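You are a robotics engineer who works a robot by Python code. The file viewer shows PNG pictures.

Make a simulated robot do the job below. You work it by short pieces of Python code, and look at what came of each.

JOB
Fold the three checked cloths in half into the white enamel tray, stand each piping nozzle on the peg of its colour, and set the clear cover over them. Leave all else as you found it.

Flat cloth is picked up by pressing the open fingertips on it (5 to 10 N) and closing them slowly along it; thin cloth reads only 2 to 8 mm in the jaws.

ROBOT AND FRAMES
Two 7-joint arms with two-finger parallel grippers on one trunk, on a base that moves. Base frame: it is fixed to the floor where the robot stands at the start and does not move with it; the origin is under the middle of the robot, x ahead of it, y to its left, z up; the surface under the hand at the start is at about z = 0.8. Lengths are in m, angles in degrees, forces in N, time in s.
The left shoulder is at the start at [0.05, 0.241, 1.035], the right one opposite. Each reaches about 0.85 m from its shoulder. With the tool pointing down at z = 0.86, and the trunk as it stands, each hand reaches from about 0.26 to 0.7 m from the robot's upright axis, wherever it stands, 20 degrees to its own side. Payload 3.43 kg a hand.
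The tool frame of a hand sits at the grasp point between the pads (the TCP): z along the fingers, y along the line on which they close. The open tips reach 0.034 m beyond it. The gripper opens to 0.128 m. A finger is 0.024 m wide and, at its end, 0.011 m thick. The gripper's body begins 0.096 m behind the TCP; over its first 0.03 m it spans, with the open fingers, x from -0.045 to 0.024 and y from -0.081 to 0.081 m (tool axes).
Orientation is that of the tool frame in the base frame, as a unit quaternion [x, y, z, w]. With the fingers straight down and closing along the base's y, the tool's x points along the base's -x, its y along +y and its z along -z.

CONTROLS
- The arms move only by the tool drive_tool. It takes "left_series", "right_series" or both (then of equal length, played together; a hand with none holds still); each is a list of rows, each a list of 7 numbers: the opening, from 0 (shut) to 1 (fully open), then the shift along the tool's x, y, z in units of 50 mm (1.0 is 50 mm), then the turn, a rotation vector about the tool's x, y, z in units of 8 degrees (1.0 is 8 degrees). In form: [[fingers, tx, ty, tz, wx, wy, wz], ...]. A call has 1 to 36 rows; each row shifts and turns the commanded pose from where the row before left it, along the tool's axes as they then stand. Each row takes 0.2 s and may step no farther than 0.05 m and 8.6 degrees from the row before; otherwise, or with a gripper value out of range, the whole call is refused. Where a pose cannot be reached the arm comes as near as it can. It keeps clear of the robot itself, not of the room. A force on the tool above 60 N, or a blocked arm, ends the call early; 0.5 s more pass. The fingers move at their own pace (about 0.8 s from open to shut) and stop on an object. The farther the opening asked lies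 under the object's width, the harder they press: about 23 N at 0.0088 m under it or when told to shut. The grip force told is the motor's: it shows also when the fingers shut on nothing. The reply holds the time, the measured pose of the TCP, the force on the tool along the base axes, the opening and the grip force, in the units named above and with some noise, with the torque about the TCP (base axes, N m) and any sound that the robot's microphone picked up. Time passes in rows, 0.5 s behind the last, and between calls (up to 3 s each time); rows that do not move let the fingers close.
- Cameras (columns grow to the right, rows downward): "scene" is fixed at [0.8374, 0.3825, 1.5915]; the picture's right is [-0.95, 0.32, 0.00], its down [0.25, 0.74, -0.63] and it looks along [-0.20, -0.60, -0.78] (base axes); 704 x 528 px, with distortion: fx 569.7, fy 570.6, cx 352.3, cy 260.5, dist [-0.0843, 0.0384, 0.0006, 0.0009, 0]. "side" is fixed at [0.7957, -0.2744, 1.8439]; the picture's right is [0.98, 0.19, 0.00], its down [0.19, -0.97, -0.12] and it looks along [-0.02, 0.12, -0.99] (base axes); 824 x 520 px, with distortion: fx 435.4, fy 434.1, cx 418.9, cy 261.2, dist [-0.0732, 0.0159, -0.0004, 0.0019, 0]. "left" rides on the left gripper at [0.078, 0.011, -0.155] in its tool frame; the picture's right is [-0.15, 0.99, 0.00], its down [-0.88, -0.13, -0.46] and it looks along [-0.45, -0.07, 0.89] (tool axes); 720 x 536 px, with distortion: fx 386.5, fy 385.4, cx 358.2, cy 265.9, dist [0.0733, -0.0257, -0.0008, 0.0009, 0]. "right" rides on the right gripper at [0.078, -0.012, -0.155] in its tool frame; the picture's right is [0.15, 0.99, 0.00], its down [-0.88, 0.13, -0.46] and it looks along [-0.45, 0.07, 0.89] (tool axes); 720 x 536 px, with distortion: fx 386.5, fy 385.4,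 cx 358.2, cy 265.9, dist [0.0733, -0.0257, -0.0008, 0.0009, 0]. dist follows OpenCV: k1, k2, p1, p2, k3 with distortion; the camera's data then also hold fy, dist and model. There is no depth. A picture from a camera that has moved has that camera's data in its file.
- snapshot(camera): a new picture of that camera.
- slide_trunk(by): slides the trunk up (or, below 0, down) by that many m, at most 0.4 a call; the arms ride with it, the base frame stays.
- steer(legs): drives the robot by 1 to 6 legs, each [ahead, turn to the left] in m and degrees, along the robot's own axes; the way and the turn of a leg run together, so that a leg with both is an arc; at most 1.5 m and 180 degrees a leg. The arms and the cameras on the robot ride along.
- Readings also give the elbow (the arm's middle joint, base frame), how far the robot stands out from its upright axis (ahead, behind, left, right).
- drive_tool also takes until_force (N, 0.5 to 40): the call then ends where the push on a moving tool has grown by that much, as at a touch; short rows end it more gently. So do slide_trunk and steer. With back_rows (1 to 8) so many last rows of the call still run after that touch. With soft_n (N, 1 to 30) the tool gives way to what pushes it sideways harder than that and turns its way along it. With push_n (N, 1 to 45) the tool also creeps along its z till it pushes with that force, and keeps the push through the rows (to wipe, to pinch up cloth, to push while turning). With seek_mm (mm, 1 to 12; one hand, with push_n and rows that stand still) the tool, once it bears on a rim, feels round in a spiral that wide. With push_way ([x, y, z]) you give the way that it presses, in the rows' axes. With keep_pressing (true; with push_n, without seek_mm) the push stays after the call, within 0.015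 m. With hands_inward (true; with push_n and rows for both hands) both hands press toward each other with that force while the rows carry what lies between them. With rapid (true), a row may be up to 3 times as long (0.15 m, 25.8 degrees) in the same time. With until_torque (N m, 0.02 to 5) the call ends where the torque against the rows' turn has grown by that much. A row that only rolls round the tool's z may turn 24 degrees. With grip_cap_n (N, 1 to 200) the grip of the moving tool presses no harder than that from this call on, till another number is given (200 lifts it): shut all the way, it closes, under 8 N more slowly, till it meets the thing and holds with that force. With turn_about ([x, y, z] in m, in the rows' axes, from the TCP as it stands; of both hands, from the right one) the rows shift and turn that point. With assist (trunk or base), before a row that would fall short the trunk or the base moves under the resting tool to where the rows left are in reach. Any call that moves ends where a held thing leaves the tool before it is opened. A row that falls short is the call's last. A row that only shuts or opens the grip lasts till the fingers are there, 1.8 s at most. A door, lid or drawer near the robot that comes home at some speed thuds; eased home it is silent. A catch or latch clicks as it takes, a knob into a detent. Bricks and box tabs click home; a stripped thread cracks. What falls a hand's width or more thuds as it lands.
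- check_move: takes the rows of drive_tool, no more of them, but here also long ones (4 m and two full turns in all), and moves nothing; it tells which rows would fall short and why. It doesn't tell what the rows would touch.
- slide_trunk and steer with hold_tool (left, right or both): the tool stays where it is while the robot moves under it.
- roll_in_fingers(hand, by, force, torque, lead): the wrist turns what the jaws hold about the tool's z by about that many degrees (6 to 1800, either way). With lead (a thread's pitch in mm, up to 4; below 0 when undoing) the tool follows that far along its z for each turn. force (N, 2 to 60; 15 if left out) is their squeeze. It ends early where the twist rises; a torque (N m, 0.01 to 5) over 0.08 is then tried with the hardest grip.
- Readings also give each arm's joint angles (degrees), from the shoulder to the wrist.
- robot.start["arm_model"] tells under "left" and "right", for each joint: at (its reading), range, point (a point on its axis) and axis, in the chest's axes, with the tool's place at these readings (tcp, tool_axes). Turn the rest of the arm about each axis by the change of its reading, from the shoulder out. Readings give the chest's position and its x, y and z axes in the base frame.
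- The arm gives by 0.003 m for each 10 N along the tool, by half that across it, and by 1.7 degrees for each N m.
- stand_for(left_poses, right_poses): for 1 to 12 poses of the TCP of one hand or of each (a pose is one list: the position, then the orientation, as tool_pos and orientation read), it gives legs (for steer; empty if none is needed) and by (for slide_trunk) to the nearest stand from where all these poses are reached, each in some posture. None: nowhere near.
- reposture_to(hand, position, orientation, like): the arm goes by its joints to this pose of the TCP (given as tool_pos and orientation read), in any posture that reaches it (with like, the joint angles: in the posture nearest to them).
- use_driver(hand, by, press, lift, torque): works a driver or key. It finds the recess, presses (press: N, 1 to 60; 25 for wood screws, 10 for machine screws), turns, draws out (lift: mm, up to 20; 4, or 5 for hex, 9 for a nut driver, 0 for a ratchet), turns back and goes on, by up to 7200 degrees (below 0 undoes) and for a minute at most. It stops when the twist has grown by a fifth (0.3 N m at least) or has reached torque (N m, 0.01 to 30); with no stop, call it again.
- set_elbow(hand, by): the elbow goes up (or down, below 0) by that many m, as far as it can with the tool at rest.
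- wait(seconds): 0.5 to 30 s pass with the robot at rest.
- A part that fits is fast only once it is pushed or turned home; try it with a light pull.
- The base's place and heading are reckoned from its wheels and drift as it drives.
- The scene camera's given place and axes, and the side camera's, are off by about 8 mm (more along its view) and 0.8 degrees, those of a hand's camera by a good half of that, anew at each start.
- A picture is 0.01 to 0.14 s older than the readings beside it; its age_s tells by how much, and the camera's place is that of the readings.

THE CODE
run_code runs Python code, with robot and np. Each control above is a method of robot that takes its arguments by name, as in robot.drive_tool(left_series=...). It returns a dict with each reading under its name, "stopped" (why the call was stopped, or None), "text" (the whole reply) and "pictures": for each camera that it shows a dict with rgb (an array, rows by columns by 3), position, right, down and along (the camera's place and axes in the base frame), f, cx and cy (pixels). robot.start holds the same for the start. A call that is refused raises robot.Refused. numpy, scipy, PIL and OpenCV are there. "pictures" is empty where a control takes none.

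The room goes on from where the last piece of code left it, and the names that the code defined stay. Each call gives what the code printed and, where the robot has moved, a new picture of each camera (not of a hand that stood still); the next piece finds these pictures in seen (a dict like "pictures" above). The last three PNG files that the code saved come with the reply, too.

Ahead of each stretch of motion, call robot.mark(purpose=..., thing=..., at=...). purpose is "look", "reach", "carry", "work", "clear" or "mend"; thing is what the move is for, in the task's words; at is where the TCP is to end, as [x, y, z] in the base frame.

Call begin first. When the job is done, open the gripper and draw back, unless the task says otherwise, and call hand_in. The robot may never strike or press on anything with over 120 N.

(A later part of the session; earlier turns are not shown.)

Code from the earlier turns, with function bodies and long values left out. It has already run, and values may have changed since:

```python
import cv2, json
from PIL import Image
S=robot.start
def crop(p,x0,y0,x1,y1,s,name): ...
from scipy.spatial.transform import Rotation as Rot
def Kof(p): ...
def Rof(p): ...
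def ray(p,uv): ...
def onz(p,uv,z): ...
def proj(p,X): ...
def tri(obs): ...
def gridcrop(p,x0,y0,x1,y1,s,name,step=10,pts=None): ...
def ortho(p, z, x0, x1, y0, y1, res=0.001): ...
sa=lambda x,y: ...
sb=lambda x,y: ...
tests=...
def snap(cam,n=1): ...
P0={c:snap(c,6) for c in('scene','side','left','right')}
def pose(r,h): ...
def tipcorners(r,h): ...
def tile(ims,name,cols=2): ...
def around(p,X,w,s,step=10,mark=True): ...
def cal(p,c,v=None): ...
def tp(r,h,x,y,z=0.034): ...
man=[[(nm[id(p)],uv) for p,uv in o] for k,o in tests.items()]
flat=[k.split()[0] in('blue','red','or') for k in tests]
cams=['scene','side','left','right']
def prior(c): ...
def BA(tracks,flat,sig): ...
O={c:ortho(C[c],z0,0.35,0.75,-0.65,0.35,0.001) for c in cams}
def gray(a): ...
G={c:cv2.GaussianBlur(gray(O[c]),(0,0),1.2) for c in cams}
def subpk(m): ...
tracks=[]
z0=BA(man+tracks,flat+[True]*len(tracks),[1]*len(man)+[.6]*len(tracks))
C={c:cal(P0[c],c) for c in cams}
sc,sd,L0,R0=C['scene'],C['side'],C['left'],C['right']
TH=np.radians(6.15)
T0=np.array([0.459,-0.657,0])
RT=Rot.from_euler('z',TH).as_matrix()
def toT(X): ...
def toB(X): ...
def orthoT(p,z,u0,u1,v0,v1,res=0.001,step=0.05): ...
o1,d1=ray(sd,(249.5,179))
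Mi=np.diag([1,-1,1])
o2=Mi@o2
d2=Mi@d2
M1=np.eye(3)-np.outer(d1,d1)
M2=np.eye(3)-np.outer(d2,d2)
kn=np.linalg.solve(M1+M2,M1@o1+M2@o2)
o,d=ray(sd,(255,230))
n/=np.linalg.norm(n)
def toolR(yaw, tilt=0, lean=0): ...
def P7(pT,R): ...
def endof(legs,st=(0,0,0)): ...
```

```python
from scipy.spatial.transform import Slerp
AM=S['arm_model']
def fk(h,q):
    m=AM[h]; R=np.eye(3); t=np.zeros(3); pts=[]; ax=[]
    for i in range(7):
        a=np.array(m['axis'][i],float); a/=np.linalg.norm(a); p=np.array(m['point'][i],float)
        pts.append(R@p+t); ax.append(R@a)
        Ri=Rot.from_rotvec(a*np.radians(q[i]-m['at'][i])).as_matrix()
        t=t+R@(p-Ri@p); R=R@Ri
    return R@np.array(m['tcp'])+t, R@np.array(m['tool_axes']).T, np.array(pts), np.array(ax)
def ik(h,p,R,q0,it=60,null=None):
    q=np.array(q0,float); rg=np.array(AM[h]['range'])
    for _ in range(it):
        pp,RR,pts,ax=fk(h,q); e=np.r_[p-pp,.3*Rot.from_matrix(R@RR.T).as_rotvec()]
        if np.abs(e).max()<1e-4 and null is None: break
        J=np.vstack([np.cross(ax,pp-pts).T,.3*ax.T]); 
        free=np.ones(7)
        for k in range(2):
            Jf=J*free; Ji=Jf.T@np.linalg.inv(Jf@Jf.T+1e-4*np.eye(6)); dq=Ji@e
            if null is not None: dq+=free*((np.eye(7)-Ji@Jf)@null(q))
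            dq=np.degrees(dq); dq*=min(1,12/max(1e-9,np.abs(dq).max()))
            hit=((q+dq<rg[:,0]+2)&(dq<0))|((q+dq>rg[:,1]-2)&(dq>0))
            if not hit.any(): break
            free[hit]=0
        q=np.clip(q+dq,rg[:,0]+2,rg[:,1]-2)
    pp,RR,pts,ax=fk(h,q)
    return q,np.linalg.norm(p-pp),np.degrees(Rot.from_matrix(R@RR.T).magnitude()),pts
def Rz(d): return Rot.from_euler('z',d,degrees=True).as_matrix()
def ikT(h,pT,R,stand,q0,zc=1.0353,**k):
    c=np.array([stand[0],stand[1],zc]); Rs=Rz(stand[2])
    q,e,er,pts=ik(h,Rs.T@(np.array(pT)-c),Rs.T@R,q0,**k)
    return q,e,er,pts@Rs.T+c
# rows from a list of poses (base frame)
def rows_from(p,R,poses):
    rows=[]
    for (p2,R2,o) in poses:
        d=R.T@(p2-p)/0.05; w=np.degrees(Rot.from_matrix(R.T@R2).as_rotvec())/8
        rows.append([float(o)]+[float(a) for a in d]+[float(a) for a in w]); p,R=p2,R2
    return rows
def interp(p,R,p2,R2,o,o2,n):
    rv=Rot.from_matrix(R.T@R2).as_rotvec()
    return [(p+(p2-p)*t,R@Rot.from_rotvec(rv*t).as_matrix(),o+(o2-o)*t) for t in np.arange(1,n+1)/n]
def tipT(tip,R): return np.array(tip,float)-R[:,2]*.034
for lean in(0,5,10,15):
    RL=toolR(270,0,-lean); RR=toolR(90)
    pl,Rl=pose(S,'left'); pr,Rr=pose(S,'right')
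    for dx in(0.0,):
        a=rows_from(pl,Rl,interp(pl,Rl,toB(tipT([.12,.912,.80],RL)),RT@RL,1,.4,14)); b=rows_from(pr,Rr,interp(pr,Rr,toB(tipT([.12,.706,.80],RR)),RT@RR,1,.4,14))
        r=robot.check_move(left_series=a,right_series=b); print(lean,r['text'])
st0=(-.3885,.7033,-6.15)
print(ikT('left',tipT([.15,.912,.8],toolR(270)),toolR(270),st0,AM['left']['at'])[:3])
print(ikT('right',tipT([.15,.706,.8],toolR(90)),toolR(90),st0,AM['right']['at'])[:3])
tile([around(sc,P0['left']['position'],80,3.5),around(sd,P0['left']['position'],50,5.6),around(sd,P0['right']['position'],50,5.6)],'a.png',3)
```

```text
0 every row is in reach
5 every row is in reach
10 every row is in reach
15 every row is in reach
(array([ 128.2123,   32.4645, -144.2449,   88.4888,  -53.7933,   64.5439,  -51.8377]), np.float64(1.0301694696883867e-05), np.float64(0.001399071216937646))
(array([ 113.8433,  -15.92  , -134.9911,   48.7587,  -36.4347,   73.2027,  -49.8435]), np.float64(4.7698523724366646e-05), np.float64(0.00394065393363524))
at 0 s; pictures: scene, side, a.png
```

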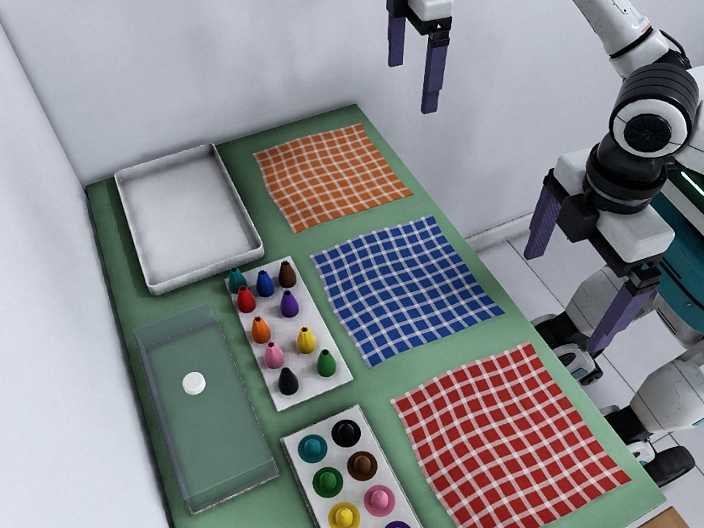

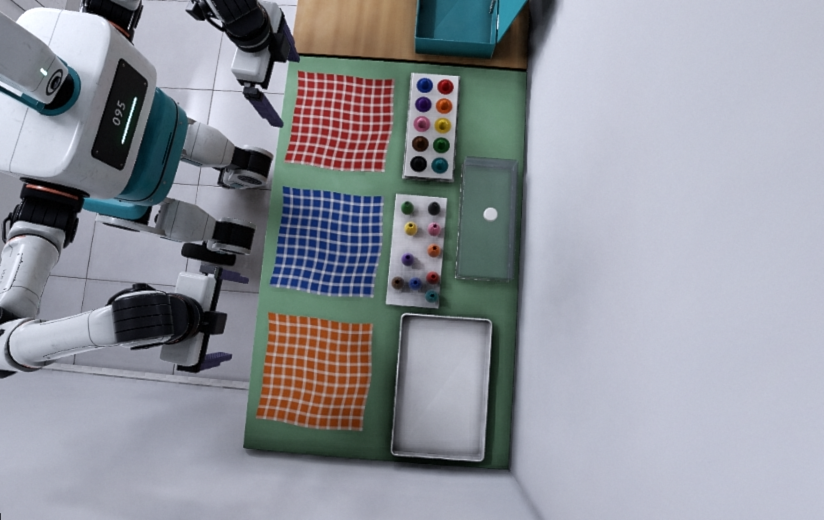

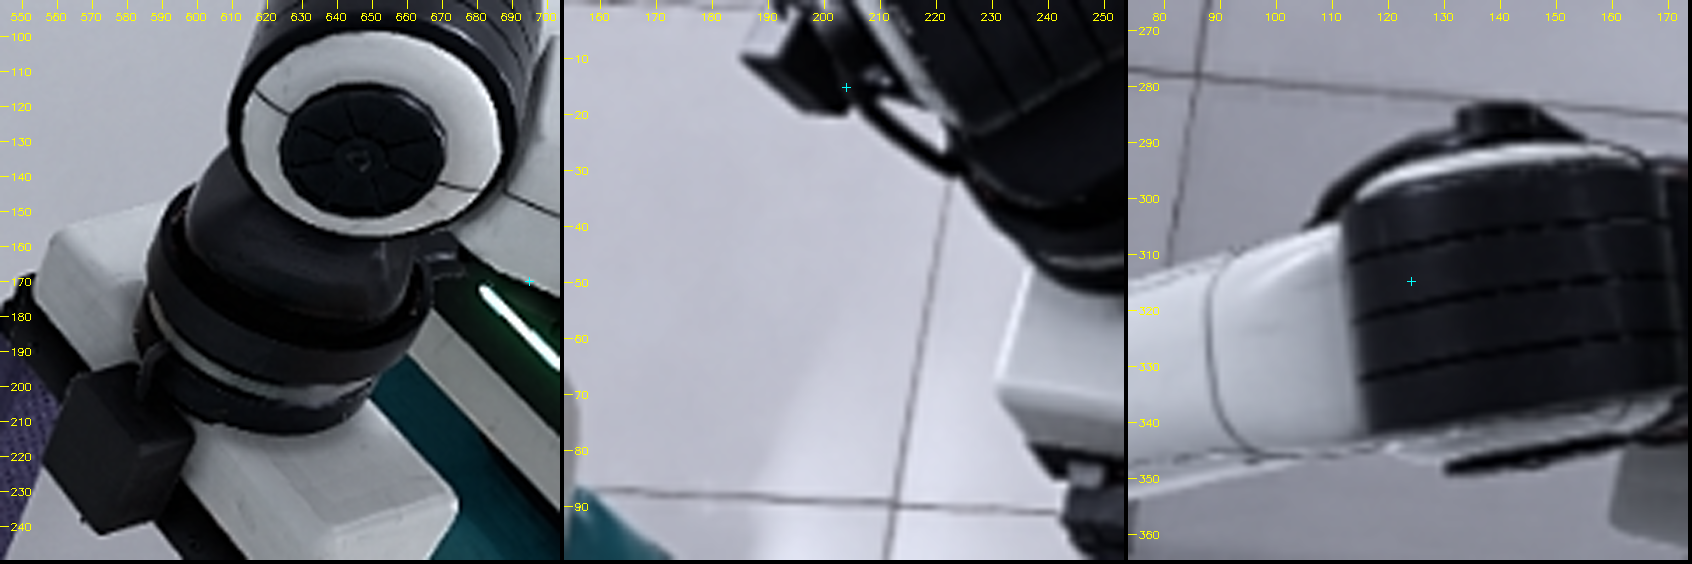

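```python
for sep in(.19,.17,.15,.13,.11):
    RL=toolR(270); RR=toolR(90)
    a=rows_from(pl,Rl,interp(pl,Rl,toB(tipT([.12,.70+sep,.85],RL)),RT@RL,1,.4,14)); b=rows_from(pr,Rr,interp(pr,Rr,toB(tipT([.12,.70,.85],RR)),RT@RR,1,.4,14))
    r=robot.check_move(left_series=a,right_series=b); print(sep,r['text'])
def wrist(tip,R): return np.array(tip)-R[:,2]*.270
def sh(st,h,zc=1.0353): return np.array([st[0],st[1],zc])+Rz(st[2])@np.array([.05,.2412*(1 if h=='left' else -1),0])
for st in[(-.25,.45,-5),(-.25,.50,-5),(-.26,.50,-12),(-.26,.45,-12),(-.27,.55,-20),(-.27,.48,-20),(-.265,.6,-20)]:
    out=[]
    for tl_,ln in((45,0),(55,0),(45,10),(55,10),(55,20)):
        out.append('%.3f/%.3f'%(np.linalg.norm(wrist([.485,.285,.90],toolR(270,tl_,-ln))-sh(st,'left')),np.linalg.norm(wrist([.485,.085,.90],toolR(90,tl_,-ln))-sh(st,'right'))))
    print(st,out)
# posture families
def family(h,pT,R,st,zc=1.0353,n=60):
    rng=np.random.default_rng(0); rg=np.array(AM[h]['range']); out=[]
    for i in range(n):
        q0=rg[:,0]+(rg[:,1]-rg[:,0])*rng.uniform(.1,.9,7)
        q,e,er,pts=ikT(h,pT,R,st,q0,zc)
        if e<.001 and er<.5: out.append(np.r_[q,pts[3]])
    out=np.array(out)
    return out[np.argsort(out[:,9])] if len(out) else out
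np.set_printoptions(precision=3)
st=(-.26,.48,-12)
for h,tip,R in(('right',[.485,.085,.9],toolR(90,50)),('left',[.485,.285,.9],toolR(270,50,-10)),('right',[.15,.085,.8],toolR(90))):
    f=family(h,tipT(tip,R),R,st,n=50); print(h,tip); print(f[::2])
```

```text
0.19 every row is in reach
0.17 every row is in reach
0.15 every row is in reach
0.13 every row is in reach
0.11 left hand would fall short: row 14 (row 14: the arm would meet the other arm; short by 0.006 m and 3.0 degrees; another posture of the arm reaches the last pose; with assist the robot looks for a place from which the rows are in reach)
right hand would fall short: row 14 (row 14: the arm would meet the other arm; short by 0.016 m and 3.0 degrees; the last pose is in reach with the trunk moved by 0.15 m; with assist the robot looks for a place from which the rows are in reach)
(-0.25, 0.45, -5) ['0.623/0.532', '0.598/0.500', '0.596/0.526', '0.570/0.494', '0.551/0.499']
(-0.25, 0.5, -5) ['0.656/0.546', '0.632/0.514', '0.627/0.535', '0.602/0.504', '0.580/0.505']
(-0.26, 0.5, -12) ['0.636/0.583', '0.612/0.552', '0.606/0.574', '0.582/0.543', '0.560/0.544']
(-0.26, 0.45, -12) ['0.602/0.571', '0.577/0.539', '0.575/0.565', '0.549/0.534', '0.530/0.539']
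(-0.27, 0.55, -20) ['0.646/0.642', '0.624/0.611', '0.614/0.629', '0.591/0.599', '0.566/0.597']
(-0.27, 0.48, -20) ['0.596/0.621', '0.572/0.589', '0.568/0.614', '0.543/0.582', '0.522/0.586']
(-0.265, 0.6, -20) ['0.680/0.656', '0.660/0.626', '0.647/0.640', '0.625/0.611', '0.598/0.605']
right [0.485, 0.085, 0.9]
[[  67.168    2.51     2.592   54.395   11.236  -73.124   75.62     0.022    0.159    0.933]
 [  67.295    6.772   -5.917   54.41  -161.686   72.02   -99.9      0.017    0.139    0.935]
 [  67.352    7.401   -7.16    54.415   19.345  -71.797   80.737    0.016    0.136    0.935]
 [  67.784   -2.315   12.264   54.422    3.124  -73.764   70.425    0.028    0.181    0.936]
 [  69.39    14.802  -22.851   54.404 -148.077   68.377  -91.667    0.006    0.103    0.946]
 [  70.959  -10.454   30.039   54.407  -11.476  -73.102   61.049    0.038    0.218    0.951]
 [  72.775   20.437  -36.809   54.405 -137.595   64.323  -85.836   -0.002    0.079    0.963]
 [  77.214  -17.634   50.311   54.4    152.983   69.915 -128.591    0.044    0.25     0.981]
 [  77.477   24.978  -51.125   54.429   52.454  -59.533   99.136   -0.008    0.06     0.985]
 [  82.126   27.653  -63.025   54.412 -119.593   55.289  -77.515   -0.013    0.05     1.006]
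 [  83.367   28.178  -66.024   54.387   62.389  -54.164  103.199   -0.014    0.048    1.011]
 [  92.512   30.115  -86.886   54.399   76.14   -46.227  107.113   -0.018    0.041    1.049]
 [  96.31    30.049  -95.305   54.42   -98.063   42.92   -71.946   -0.019    0.041    1.064]
 [ 107.231   26.918 -120.711   54.411  -77.514   32.511  -72.614   -0.019    0.054    1.11 ]
 [ 110.813   24.622 -130.136   54.407  -67.633   28.613  -75.028   -0.017    0.064    1.126]
 [ 115.228   20.264 -143.739   54.411  130.829  -23.324   97.573   -0.014    0.083    1.146]
 [ 115.41    20.028 -144.346   54.414  -48.191   23.123  -82.89    -0.013    0.084    1.147]]
left [0.485, 0.285, 0.9]
[[  71.284  -20.936  -23.733   44.395   -9.321  -71.797  130.453    0.086    0.532    0.961]
 [  71.292  -20.968  -23.658   44.356   -9.38   -71.775  130.423    0.086    0.532    0.961]
 [  71.333  -20.823  -24.027   44.404   -9.056  -71.823  130.588    0.086    0.532    0.961]
 [  71.35   -20.846  -23.976   44.357   -9.09   -71.798  130.569    0.086    0.532    0.961]
 [  75.353  -14.817  -40.663   44.361    6.322  -71.979  138.312    0.104    0.555    0.975]
 [  77.201  -12.943  -46.706   44.357   11.904  -71.554  141.094    0.11     0.562    0.982]
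 [  81.65    -9.69   -59.486   44.325 -156.395   69.818  -33.227    0.119    0.575    1.001]
 [  82.952   -8.994  -62.928   44.308 -153.267   69.171  -31.775    0.121    0.578    1.007]
 [  88.226   -7.019  -76.199   44.354   38.666  -66.079  153.471    0.126    0.586    1.031]
 [  90.498   -6.566  -81.685   44.379   43.56   -64.523  155.452    0.127    0.588    1.041]
 [  97.97    -6.677  -99.482   44.319 -120.456   58.497  -19.143    0.124    0.588    1.074]
 [ 113.489  -15.885 -142.466   44.314  -77.035   40.352  -15.487    0.09     0.554    1.138]]
right [0.15, 0.085, 0.8]
[[  66.16    48.169  -49.813   95.771   75.436 -112.671  117.089   -0.107   -0.025    0.959]
 [  67.524   48.905  -51.924   95.773   76.603 -111.505  117.404   -0.108   -0.027    0.964]
 [  70.089   50.122  -55.804   95.771   78.631 -109.429  117.889   -0.11    -0.031    0.974]
 [  74.808   51.89   -62.697   95.799  -98.054  105.935  -61.458   -0.114   -0.036    0.99 ]
 [  92.23    54.745  -86.812   95.79   -88.212   94.859  -60.847   -0.121   -0.043    1.044]
 [ 104.618   54.09  -103.685   95.778   98.293  -87.416  118.48    -0.123   -0.041    1.081]
 [ -64.     128.634   60.304   95.791  105.142  -79.93   116.924   -0.123   -0.032    1.117]
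 [ 121.287   49.084 -127.548   95.791  -70.918   75.949  -64.326   -0.122   -0.025    1.137]
 [ 128.309   44.568 -138.845   95.791  -64.171   69.67   -67.041   -0.119   -0.009    1.166]
 [ -50.194  136.699   38.522   95.785  117.635  -68.103  112.105   -0.118   -0.005    1.173]
 [ -46.502  140.662   31.581   95.792  -56.885   63.821  -70.637   -0.114    0.01     1.193]
 [ -44.271  143.81    26.815   95.785  127.5    -60.763  106.914   -0.111    0.022    1.206]]
at 0 s; pictures: scene, side
```

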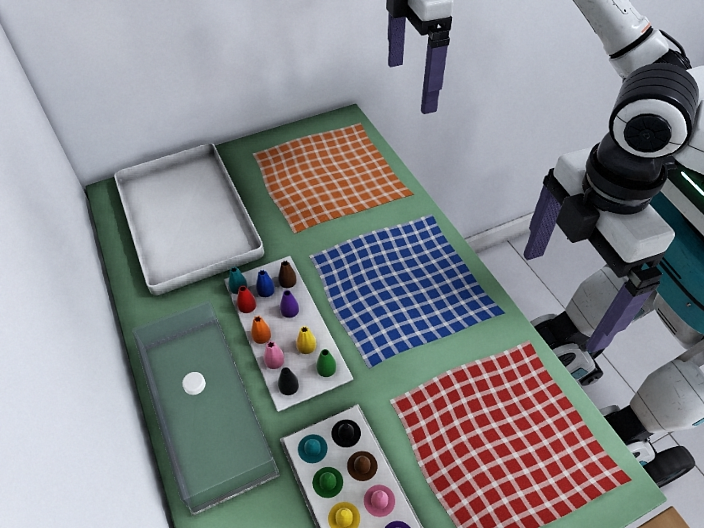

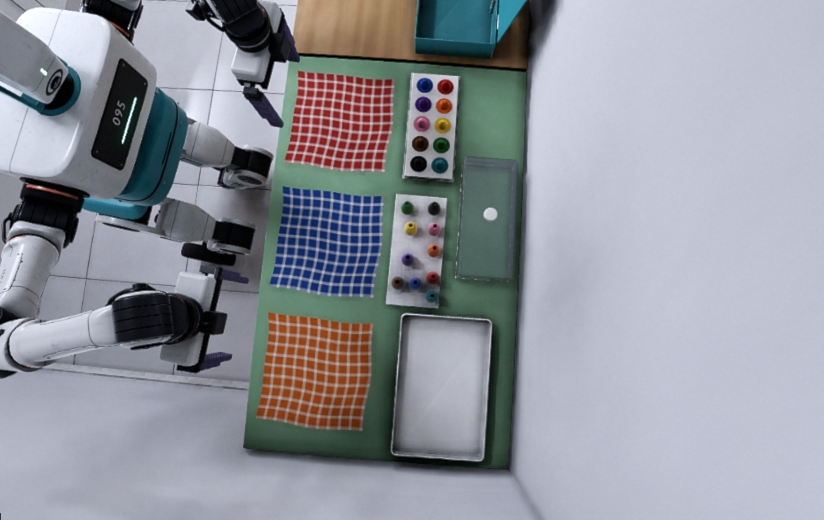

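```python
# cloth edges from ortho (side + left/right)
def notgreen(im):
    f=im.astype(float); return ~((f[...,1]>f[...,0]+12)&(f[...,1]>f[...,2]+6))
for cam,nmc in((sd,'side'),(sc,'scene')):
    im=orthoT(cam,z0,0.005,0.30,0.02,0.97,0.0005,0); m=notgreen(im)
    for v in(.912,.706,.602,.396,.293,.087):
        col=m[:,int((0.97-v)/.0005)]; idx=np.where(col)[0]; print(nmc,v,'u near/far/mid %.4f %.4f %.4f'%(0.30-idx.max()*.0005,0.30-idx.min()*.0005,0.30-(idx.max()+idx.min())*.00025))
    row=m[int((0.30-.151)/.0005)].astype(int); print(nmc,'v edges',np.round(0.97-np.where(np.diff(row))[0]*.0005,4))
gridcrop(sc,215,250,360,420,7.5,'a.png',10)
gridcrop(sd,380,190,455,312,10,'b.png',10)
gridcrop(sd,398,66,466,188,10,'c.png',10)
```

```text
side 0.912 u near/far/mid 0.0285 0.2790 0.1537
side 0.706 u near/far/mid 0.0215 0.2750 0.1482
side 0.602 u near/far/mid 0.0285 0.2790 0.1537
side 0.396 u near/far/mid 0.0215 0.2750 0.1482
side 0.293 u near/far/mid 0.0290 0.2795 0.1542
side 0.087 u near/far/mid 0.0220 0.2765 0.1492
side v edges [0.935 0.678 0.625 0.368 0.316 0.057]
scene 0.912 u near/far/mid 0.0290 0.3000 0.1645
scene 0.706 u near/far/mid 0.0225 0.2745 0.1485
scene 0.602 u near/far/mid 0.0285 0.2780 0.1532
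scene 0.396 u near/far/mid 0.0225 0.2750 0.1487
scene 0.293 u near/far/mid 0.0290 0.2795 0.1542
scene 0.087 u near/far/mid 0.0225 0.2760 0.1492
scene v edges [0.947 0.934 0.678 0.624 0.368 0.316 0.057]
at 0 s; pictures: a.png, b.png, c.png
```

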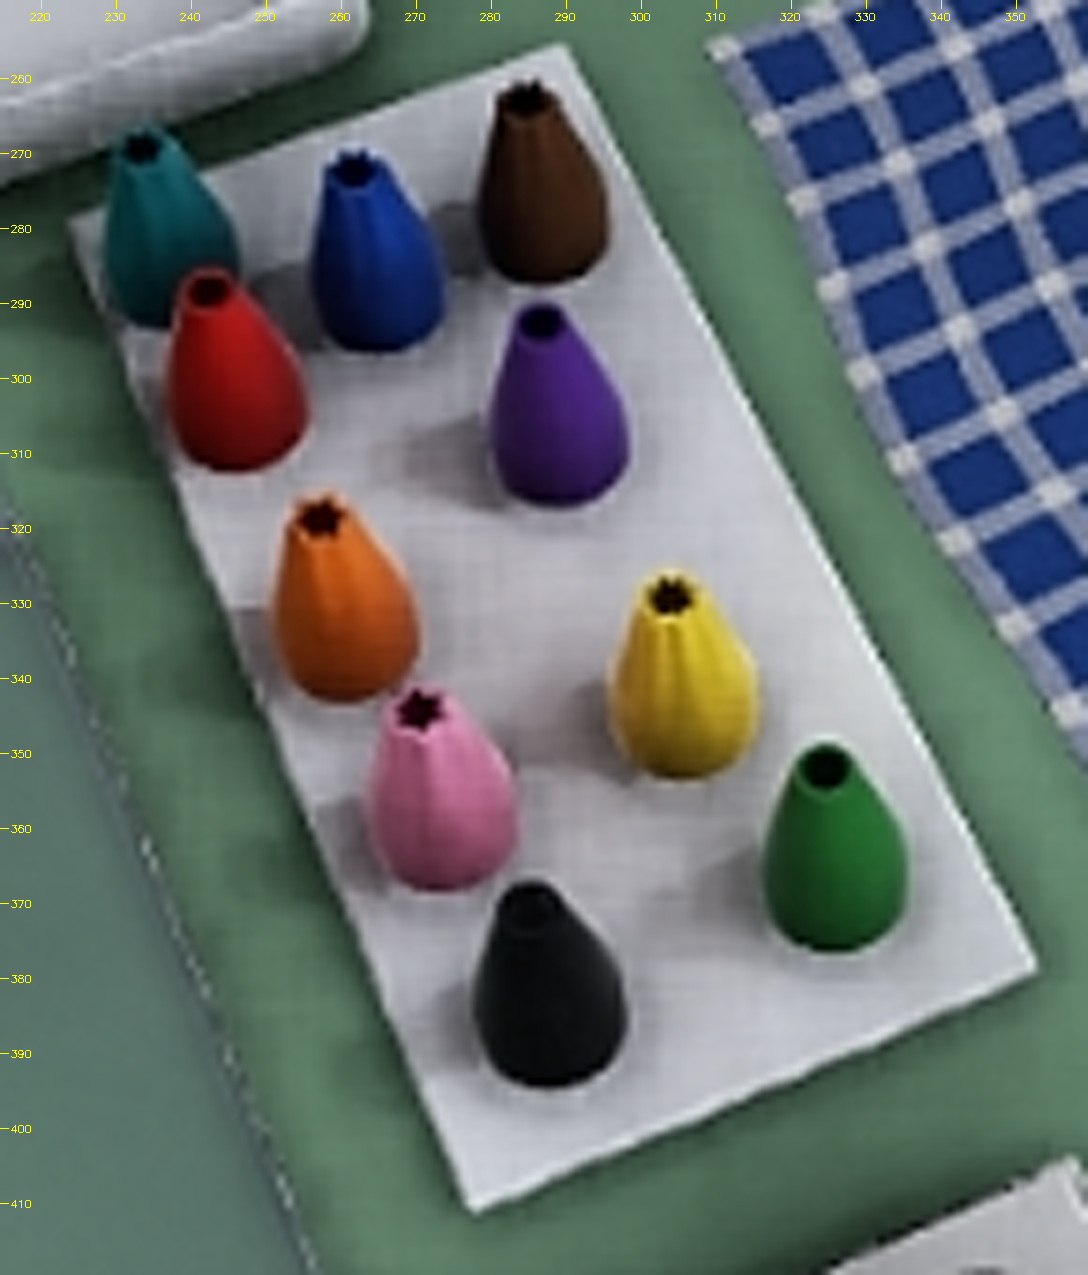

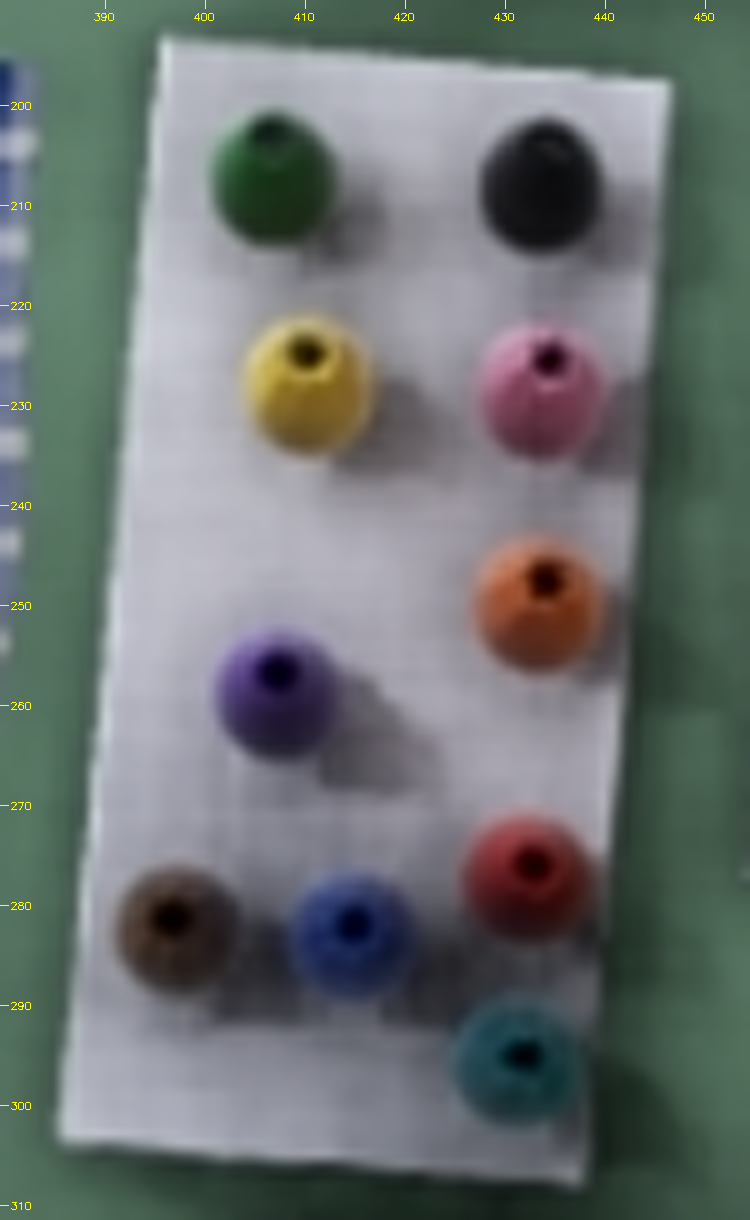

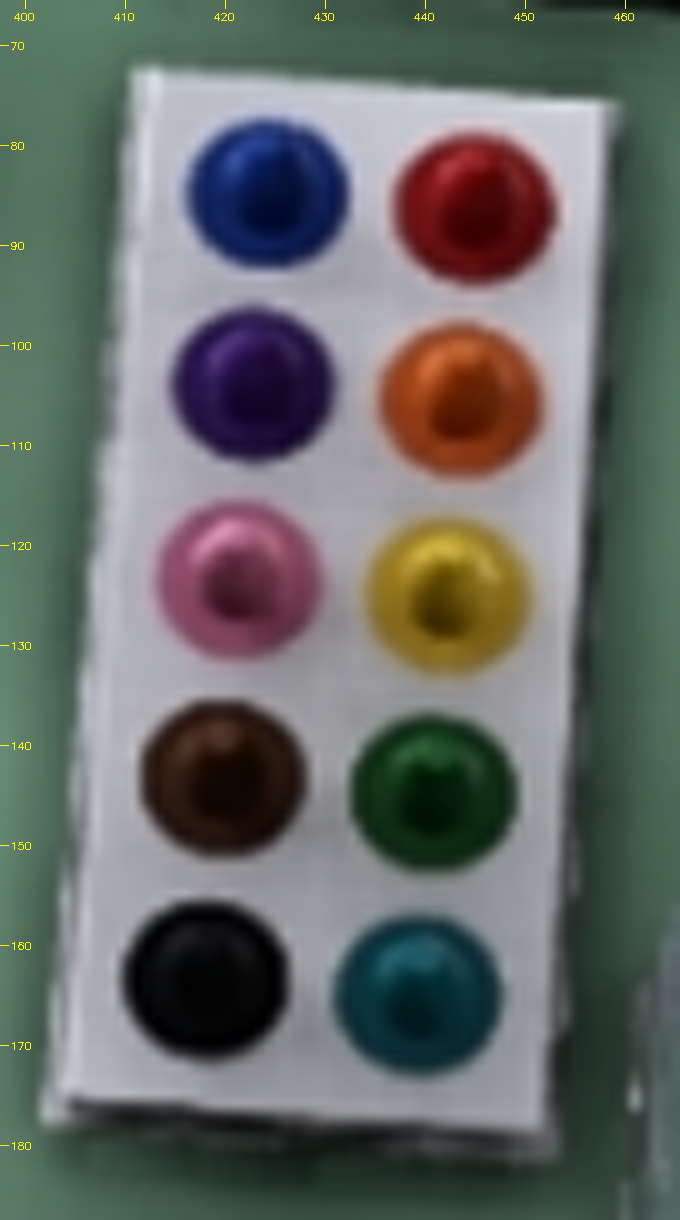

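```python
c1=lambda x,y:(215+(x+.5)/7.5-.5,250+(y+.5)/7.5-.5); c2=lambda x,y:(380+(x+.5)/10-.5,190+(y+.5)/10-.5); c3=lambda x,y:(398+(x+.5)/10-.5,66+(y+.5)/10-.5)
nsc=dict(teal=(142,148),blue=(355,170),brown=(526,99),red=(208,290),purple=(540,322),orange=(320,517),yellow=(671,596),pink=(420,709),green=(825,768),black=(530,908))
nsd=dict(green=(270,132),black=(545,143),yellow=(308,352),pink=(549,358),orange=(546,579),purple=(279,673),red=(534,864),brown=(172,918),blue=(354,924),teal=(524,1055))
psd=dict(blue=(268,194),red=(475,208),purple=(254,384),orange=(461,400),pink=(239,580),yellow=(447,595),brown=(223,778),green=(433,792),black=(206,980),teal=(418,995))
np.set_printoptions(precision=4)
NZ={}
for k in nsc:
    X,e=tri([(sc,c1(*nsc[k])),(sd,c2(*nsd[k]))]); NZ[k]=toT(X); print(k,NZ[k],e,toT(onz(sd,c3(*psd[k]),.809)))
toT0=lambda X,T0_=T0.copy(),RT_=RT.copy():(np.array(X,float)-T0_)@RT_     # true world (fixed cameras) -> table
toB0=lambda X,T0_=T0.copy(),RT_=RT.copy():np.array(X,float)@RT_.T+T0_
LAST=S; LOG=[]
def poseT(h,r=None):
    p,R=pose(r or LAST,h); return toT(p),RT.T@R
def tipnow(h):
    p,R=poseT(h); return p+R[:,2]*.034
def report(r,hs=('left','right')):
    print('t',r['clock'],'stopped',r['stopped'],'base',r['robot x, y, heading'],'chest z',r['chest position'][2])
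    for h in hs:
        p,R=poseT(h,r); print(h,'tip',p+R[:,2]*.034,'z',np.round(R[:,2],3),'open',r[h+'_opening'],'grip',r[h+'_grip_force'],'F',r[h+'_wrist_force'],'q',r[h+'_joint angles'],'elbow',np.round(toT(r[h+'_elbow']),3))
    ex=[l for l in r['text'].split('\n') if not l.startswith(('clock','left_','right_','trunk travel','robot x','stands out','chest '))]
    if ex: print(ex)
def upd(r):
    global LAST
    LAST=r; LOG.append({k:v for k,v in r.items() if k!='pictures'}); return r
from scipy.interpolate import PchipInterpolator
def curve(keys,smooth=0.0):
    # keys: list of (s, tip(3), R, opening m); returns f(s)
    ss=np.array([k[0] for k in keys],float); fp=PchipInterpolator(ss,np.array([k[1] for k in keys],float)); fo=PchipInterpolator(ss,[k[3] for k in keys])
    R0_=keys[0][2]; rv=[np.zeros(3)]
    for k in keys[1:]:
        w=Rot.from_matrix(R0_.T@k[2]).as_rotvec(); a=np.linalg.norm(w)
        if a>1e-6:
            w2=w*(a-2*np.pi)/a
            if np.linalg.norm(w2-rv[-1])<np.linalg.norm(w-rv[-1]): w=w2
        rv.append(w)
    fr=PchipInterpolator(ss,np.array(rv))
    return lambda s:(fp(s),R0_@Rot.from_rotvec(fr(s)).as_matrix(),float(fo(s)))
CMD={}
def start_of(h):
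    p,R=poseT(h); tip=p+R[:,2]*.034
    if h in CMD and np.linalg.norm(CMD[h][0]-tip)<.002 and Rot.from_matrix(CMD[h][1].T@R).magnitude()<.015: return CMD[h][0],CMD[h][1]
    return tip,R
def plan(paths,vmax=.04,wmax=8.,ease=(True,True),hold=0,slow=None):
    # paths: {hand: [(s,tip,R,open)...]} without start; common s
    fs={}
    for h,ks in paths.items():
        tip,R=start_of(h); o0=CMD[h][2] if h in CMD else LAST[h+'_opening']
        fs[h]=curve([(0,tip,R,o0)]+list(ks))
    s1=max(k[-1][0] for k in paths.values()); sg=np.linspace(0,s1,401); cost=np.zeros(400)
    for h,f in fs.items():
        ps=[f(s) for s in sg]
        for i in range(400):
            d=np.linalg.norm(tipT(ps[i+1][0],ps[i+1][1])-tipT(ps[i][0],ps[i][1])); a=np.degrees(Rot.from_matrix(ps[i][1].T@ps[i+1][1]).magnitude())
            v=vmax if slow is None else min(vmax,slow(sg[i]))
            cost[i]=max(cost[i],d/v,a/wmax,1e-6)
    cum=np.r_[0,np.cumsum(cost)]; n=max(1,int(np.ceil(cum[-1]+.45*sum(ease))))
    w=np.ones(n)
    if n>2:
        if ease[0]: w[0]=.55
        if ease[1]: w[-1]=.55
    tt=np.cumsum(w)/w.sum()*cum[-1]; srow=np.interp(tt,cum,sg); srow[-1]=s1
    out={};ends={};seq={}
    for h,f in fs.items():
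        t0,R0_,_=f(0); ps=[f(s) for s in srow]+[f(s1)]*hold
        out[h+'_series']=rows_from(tipT(t0,R0_),R0_,[(tipT(t,R),R,min(1,max(0,o/.128))) for t,R,o in ps]); ends[h]=ps[-1]; seq[h]=ps
    return out,ends,seq
def go(pl_,check=True,**kw):
    rows,ends,_=pl_
    if check:
        c=robot.check_move(**rows)['text']
        if 'every row is in reach' not in c: print('NOT MOVED:',c); return None
    r=upd(robot.drive_tool(**rows,**kw))
    for h in ends:
        if r['stopped'] or kw.get('push_n') or kw.get('until_force'):
            p,R=poseT(h); CMD[h]=(p+R[:,2]*.034,R,ends[h][2])
        else: CMD[h]=ends[h]
    report(r,list(ends)); return r
def mark(purpose,thing,tip,R=None):
    robot.mark(purpose=purpose,thing=thing,at=[float(a) for a in toB(tipT(tip,toolR(0) if R is None else R))])
RL=toolR(270); RR=toolR(90)
tl_,tr_=tipnow('left'),tipnow('right'); print(tl_,tr_)
pl_=plan({'left':[(.8,[.150,.906,.865],toolR(268),.06),(1,[.1537,.911,.807],RL,.06)],'right':[(.8,[.145,.69,.865],toolR(92),.06),(1,[.1485,.705,.807],RR,.06)]})
print(len(pl_[0]['left_series']))
mark('reach','red checked cloth',[.1537,.911,.807])
r=go(pl_)
```

```text
teal [0.4115 0.3866 0.8515] [array([-0.,  0.]), array([-0., -0.])] [0.4083 0.707  0.809 ]
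blue [0.371  0.4132 0.8519] [array([-0.1,  0. ]), array([-0., -0.])] [0.3559 0.9153 0.809 ]
brown [0.3299 0.4114 0.8524] [array([-0.1,  0. ]), array([-0., -0.])] [0.3565 0.759  0.809 ]
red [0.4107 0.4299 0.8517] [array([-0.,  0.]), array([-0., -0.])] [0.4082 0.9158 0.809 ]
purple [0.3494 0.4691 0.8521] [array([-0.2,  0. ]), array([-0.1, -0. ])] [0.3562 0.8636 0.809 ]
orange [0.4085 0.4954 0.8521] [array([-0.1,  0. ]), array([-0.1, -0. ])] [0.4082 0.8635 0.809 ]
yellow [0.3502 0.544  0.8516] [array([-0.1,  0. ]), array([-0.1, -0. ])] [0.4083 0.8113 0.809 ]
pink [0.4057 0.5469 0.8518] [array([-0.,  0.]), array([-0., -0.])] [0.3565 0.8111 0.809 ]
green [0.3378 0.5948 0.853 ] [array([ 0.1, -0. ]), array([0.1, 0. ])] [0.4083 0.7595 0.809 ]
black [0.4015 0.5975 0.8514] [array([ 0.2, -0.1]), array([0.1, 0. ])] [0.3563 0.7067 0.809 ]
[0.0901 0.7534 1.0445] [0.0489 0.3097 1.0502]
15
t 3.6 stopped None base [-0.0025, 0.0006, -0.0] chest z 1.0357
left tip [0.1538 0.9109 0.8068] z [-0.001  0.001 -1.   ] open 0.0617 grip 0.0 F [0.4, -0.6, 0.8] q [117.7, 40.8, -124.2, 87.9, -68.3, 76.6, -45.5] elbow [-0.068  1.102  1.14 ]
right tip [0.1481 0.7049 0.807 ] z [-0.004  0.002 -1.   ] open 0.0592 grip 0.1 F [0.9, 0.3, 2.2] q [110.2, -11.5, -122.4, 50.3, -50.5, 77.6, -45.0] elbow [-0.069  0.504  1.129]
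["left joints allow a turn about the tool's z of: [130.0, -220.0]", "right joints allow a turn about the tool's z of: [110.0, -130.0]"]
at 4 s; pictures: scene, right, left, side
```

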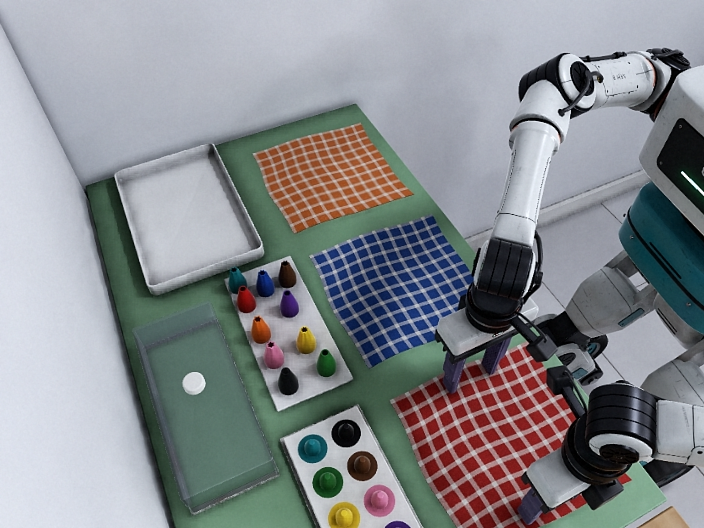

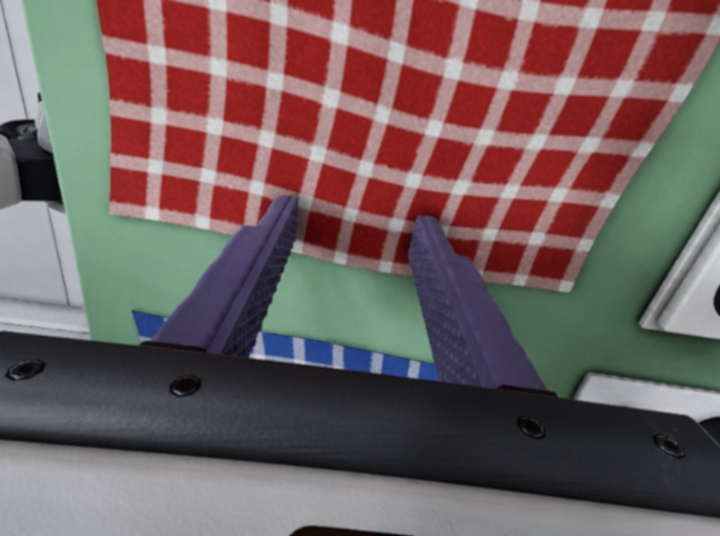

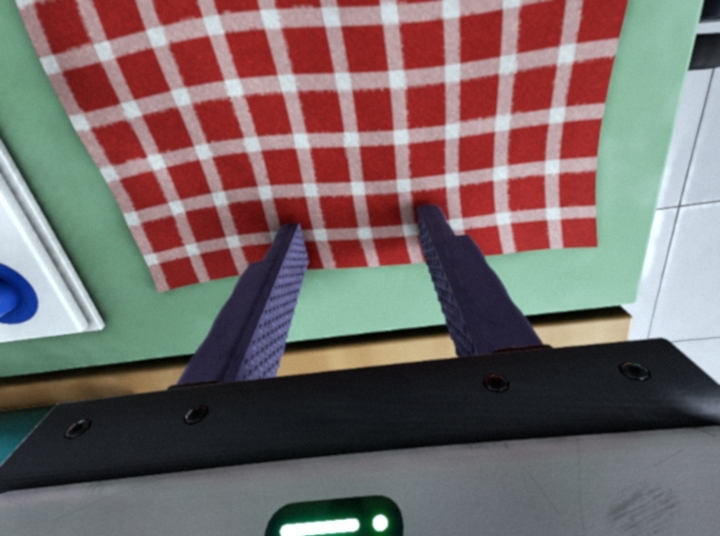

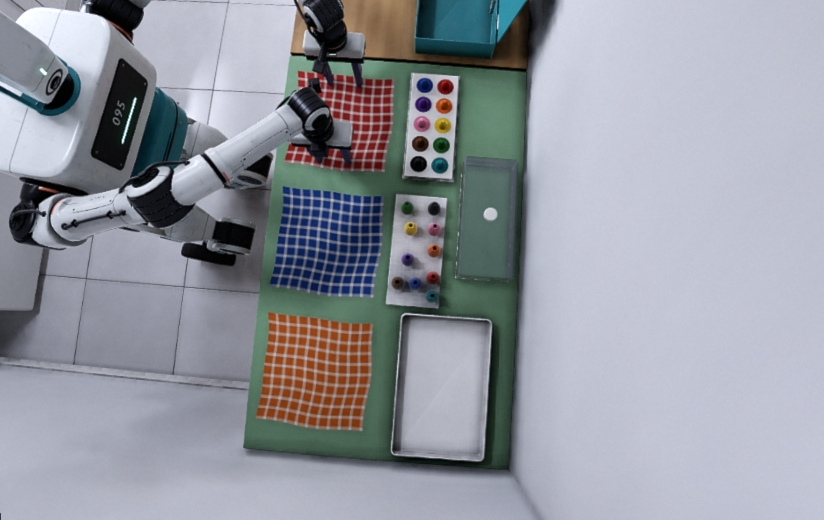

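```python
VIEWS=[]
def keep(tag,cs=('scene','side','left','right'),n=3):
    d={c:snap(c,n) for c in cs}; VIEWS.append((tag,d,{k:v for k,v in LAST.items() if k!='pictures'})); return d
d=keep('red hover')
for h,uvs in(('right',[(110,214),(571,292)]),('left',[(597,246),(159,292)])):
    print(h,[toT(onz(cal(d[h],h),uv,z0)) for uv in uvs])
print('behind',toT(onz(sd,(36,308),0)),toT(onz(sd,(42,248),0)))
def pinch(thing,o0=.06,nstill=5,nclose=10,f=7):
    mark('reach',thing,tipnow('left')-[0,0,.007])
    rows=[[o0/.128,0,0,0,0,0,0]]*nstill+[[max(0,o0/.128*(1-(i+1)/nclose)),0,0,0,0,0,0] for i in range(nclose)]+[[0,0,0,0,0,0,0]]*2
    r=upd(robot.drive_tool(left_series=rows,right_series=rows,push_n=f))
    for h in('left','right'):
        p,R=poseT(h); CMD[h]=(p+R[:,2]*.034,R,0.)
    report(r); return r
r=pinch('red checked cloth',nstill=7)
```

```text
right [array([0.0205, 0.6875, 0.7991]), array([0.2743, 0.6816, 0.7991])]
left [array([0.0254, 0.9405, 0.7991]), array([0.2777, 0.9344, 0.7991])]
behind [-1.2866  0.2261 -0.    ] [-1.3056  0.4925  0.    ]
t 10.7 stopped None base [-0.0025, 0.0006, -0.0] chest z 1.0357
left tip [0.1542 0.9099 0.8016] z [ 0.003 -0.006 -1.   ] open 0.0036 grip 23.2 F [2.2, -1.1, 8.3] q [116.8, 41.1, -124.0, 88.0, -68.8, 75.8, -45.4] elbow [-0.068  1.103  1.136]
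right tip [0.1477 0.7056 0.8016] z [ 0.     0.006 -1.   ] open 0.0034 grip 23.0 F [-0.6, 1.1, 5.4] q [109.6, -11.5, -122.4, 50.6, -50.9, 76.9, -44.4] elbow [-0.068  0.504  1.126]
["left joints allow a turn about the tool's z of: [130.0, -220.0]", "right joints allow a turn about the tool's z of: [110.0, -130.0]"]
at 11 s; pictures: scene, right, left, side
```

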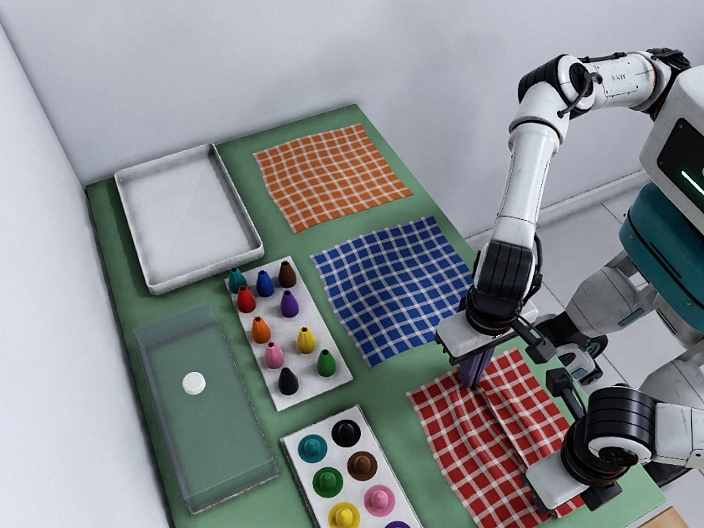

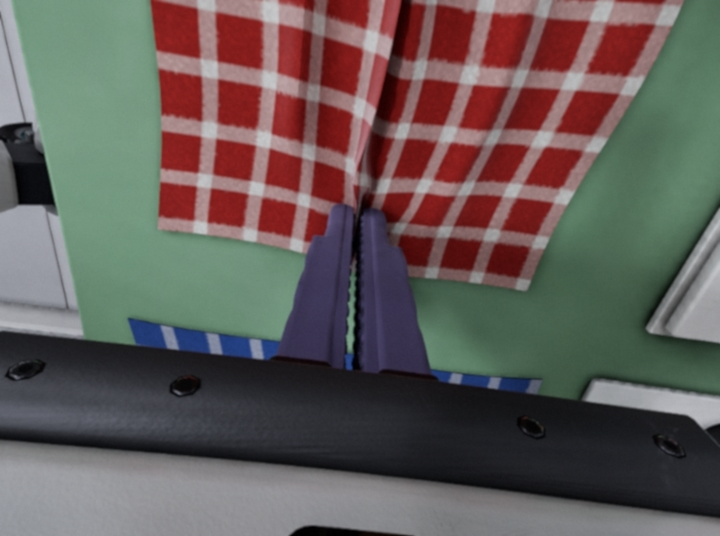

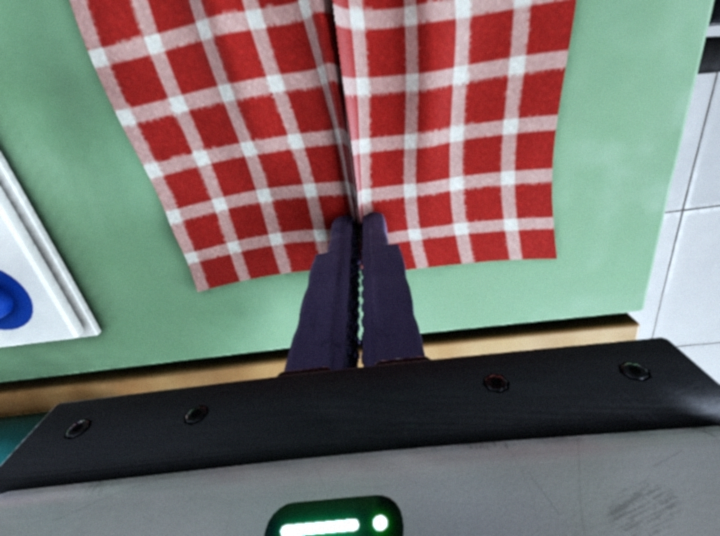

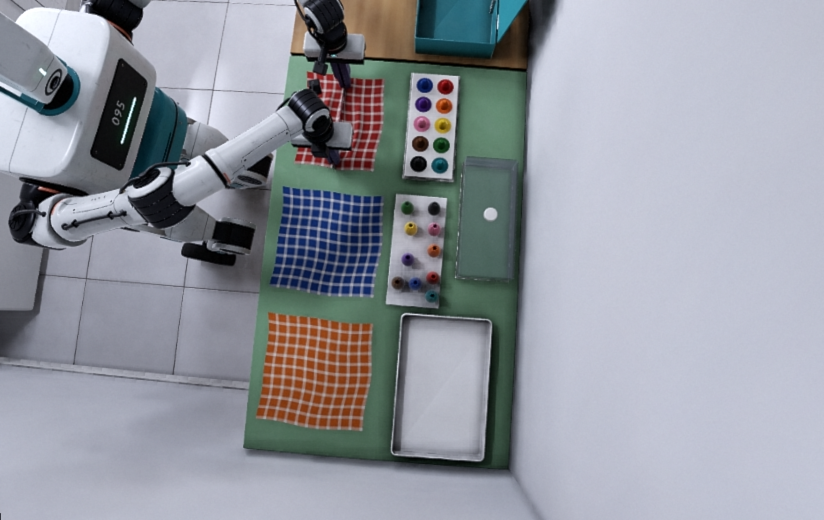

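```python
def both(keys,vc_sep=None):
    # keys: (s,u,vcentre,z,tilt,leanL,leanR,open,sep)
    P_={'left':[],'right':[]}
    for s,u,vc,z,t,ll,lr,o,sep in keys:
        P_['left'].append((s,[u+DU,vc+sep/2,z],toolR(270,t,-ll),o)); P_['right'].append((s,[u-DU,vc-sep/2,z],toolR(90,t,-lr),o))
    return P_
DU=0.002
pl_=plan(both([(.5,.152,.808,.895,6,1,0,0,.204),(1,.170,.808,.985,24,4,0,0,.204)]),vmax=.03,wmax=6)
mark('carry','red checked cloth',[.17,.91,.985],toolR(270,24))
r=go(pl_)
```

```text
t 12.8 stopped None base [-0.0025, 0.0006, -0.0] chest z 1.0347
left tip [0.1721 0.9097 0.9822] z [ 0.402 -0.059 -0.914] open 0.0035 grip 23.0 F [-0.3, -1.0, -1.1] q [137.7, 50.0, -117.1, 100.3, -75.8, 78.6, -39.3] elbow [-0.137  1.145  1.186]
right tip [0.1683 0.7064 0.9832] z [ 0.402 -0.005 -0.916] open 0.0034 grip 23.1 F [0.4, 1.0, -0.9] q [134.9, -5.2, -118.5, 68.0, -56.5, 70.5, -33.4] elbow [-0.135  0.478  1.245]
["left joints allow a turn about the tool's z of: [130.0, -220.0]", "right joints allow a turn about the tool's z of: [150.0, -140.0]"]
at 13 s; pictures: scene, right, left, side
```

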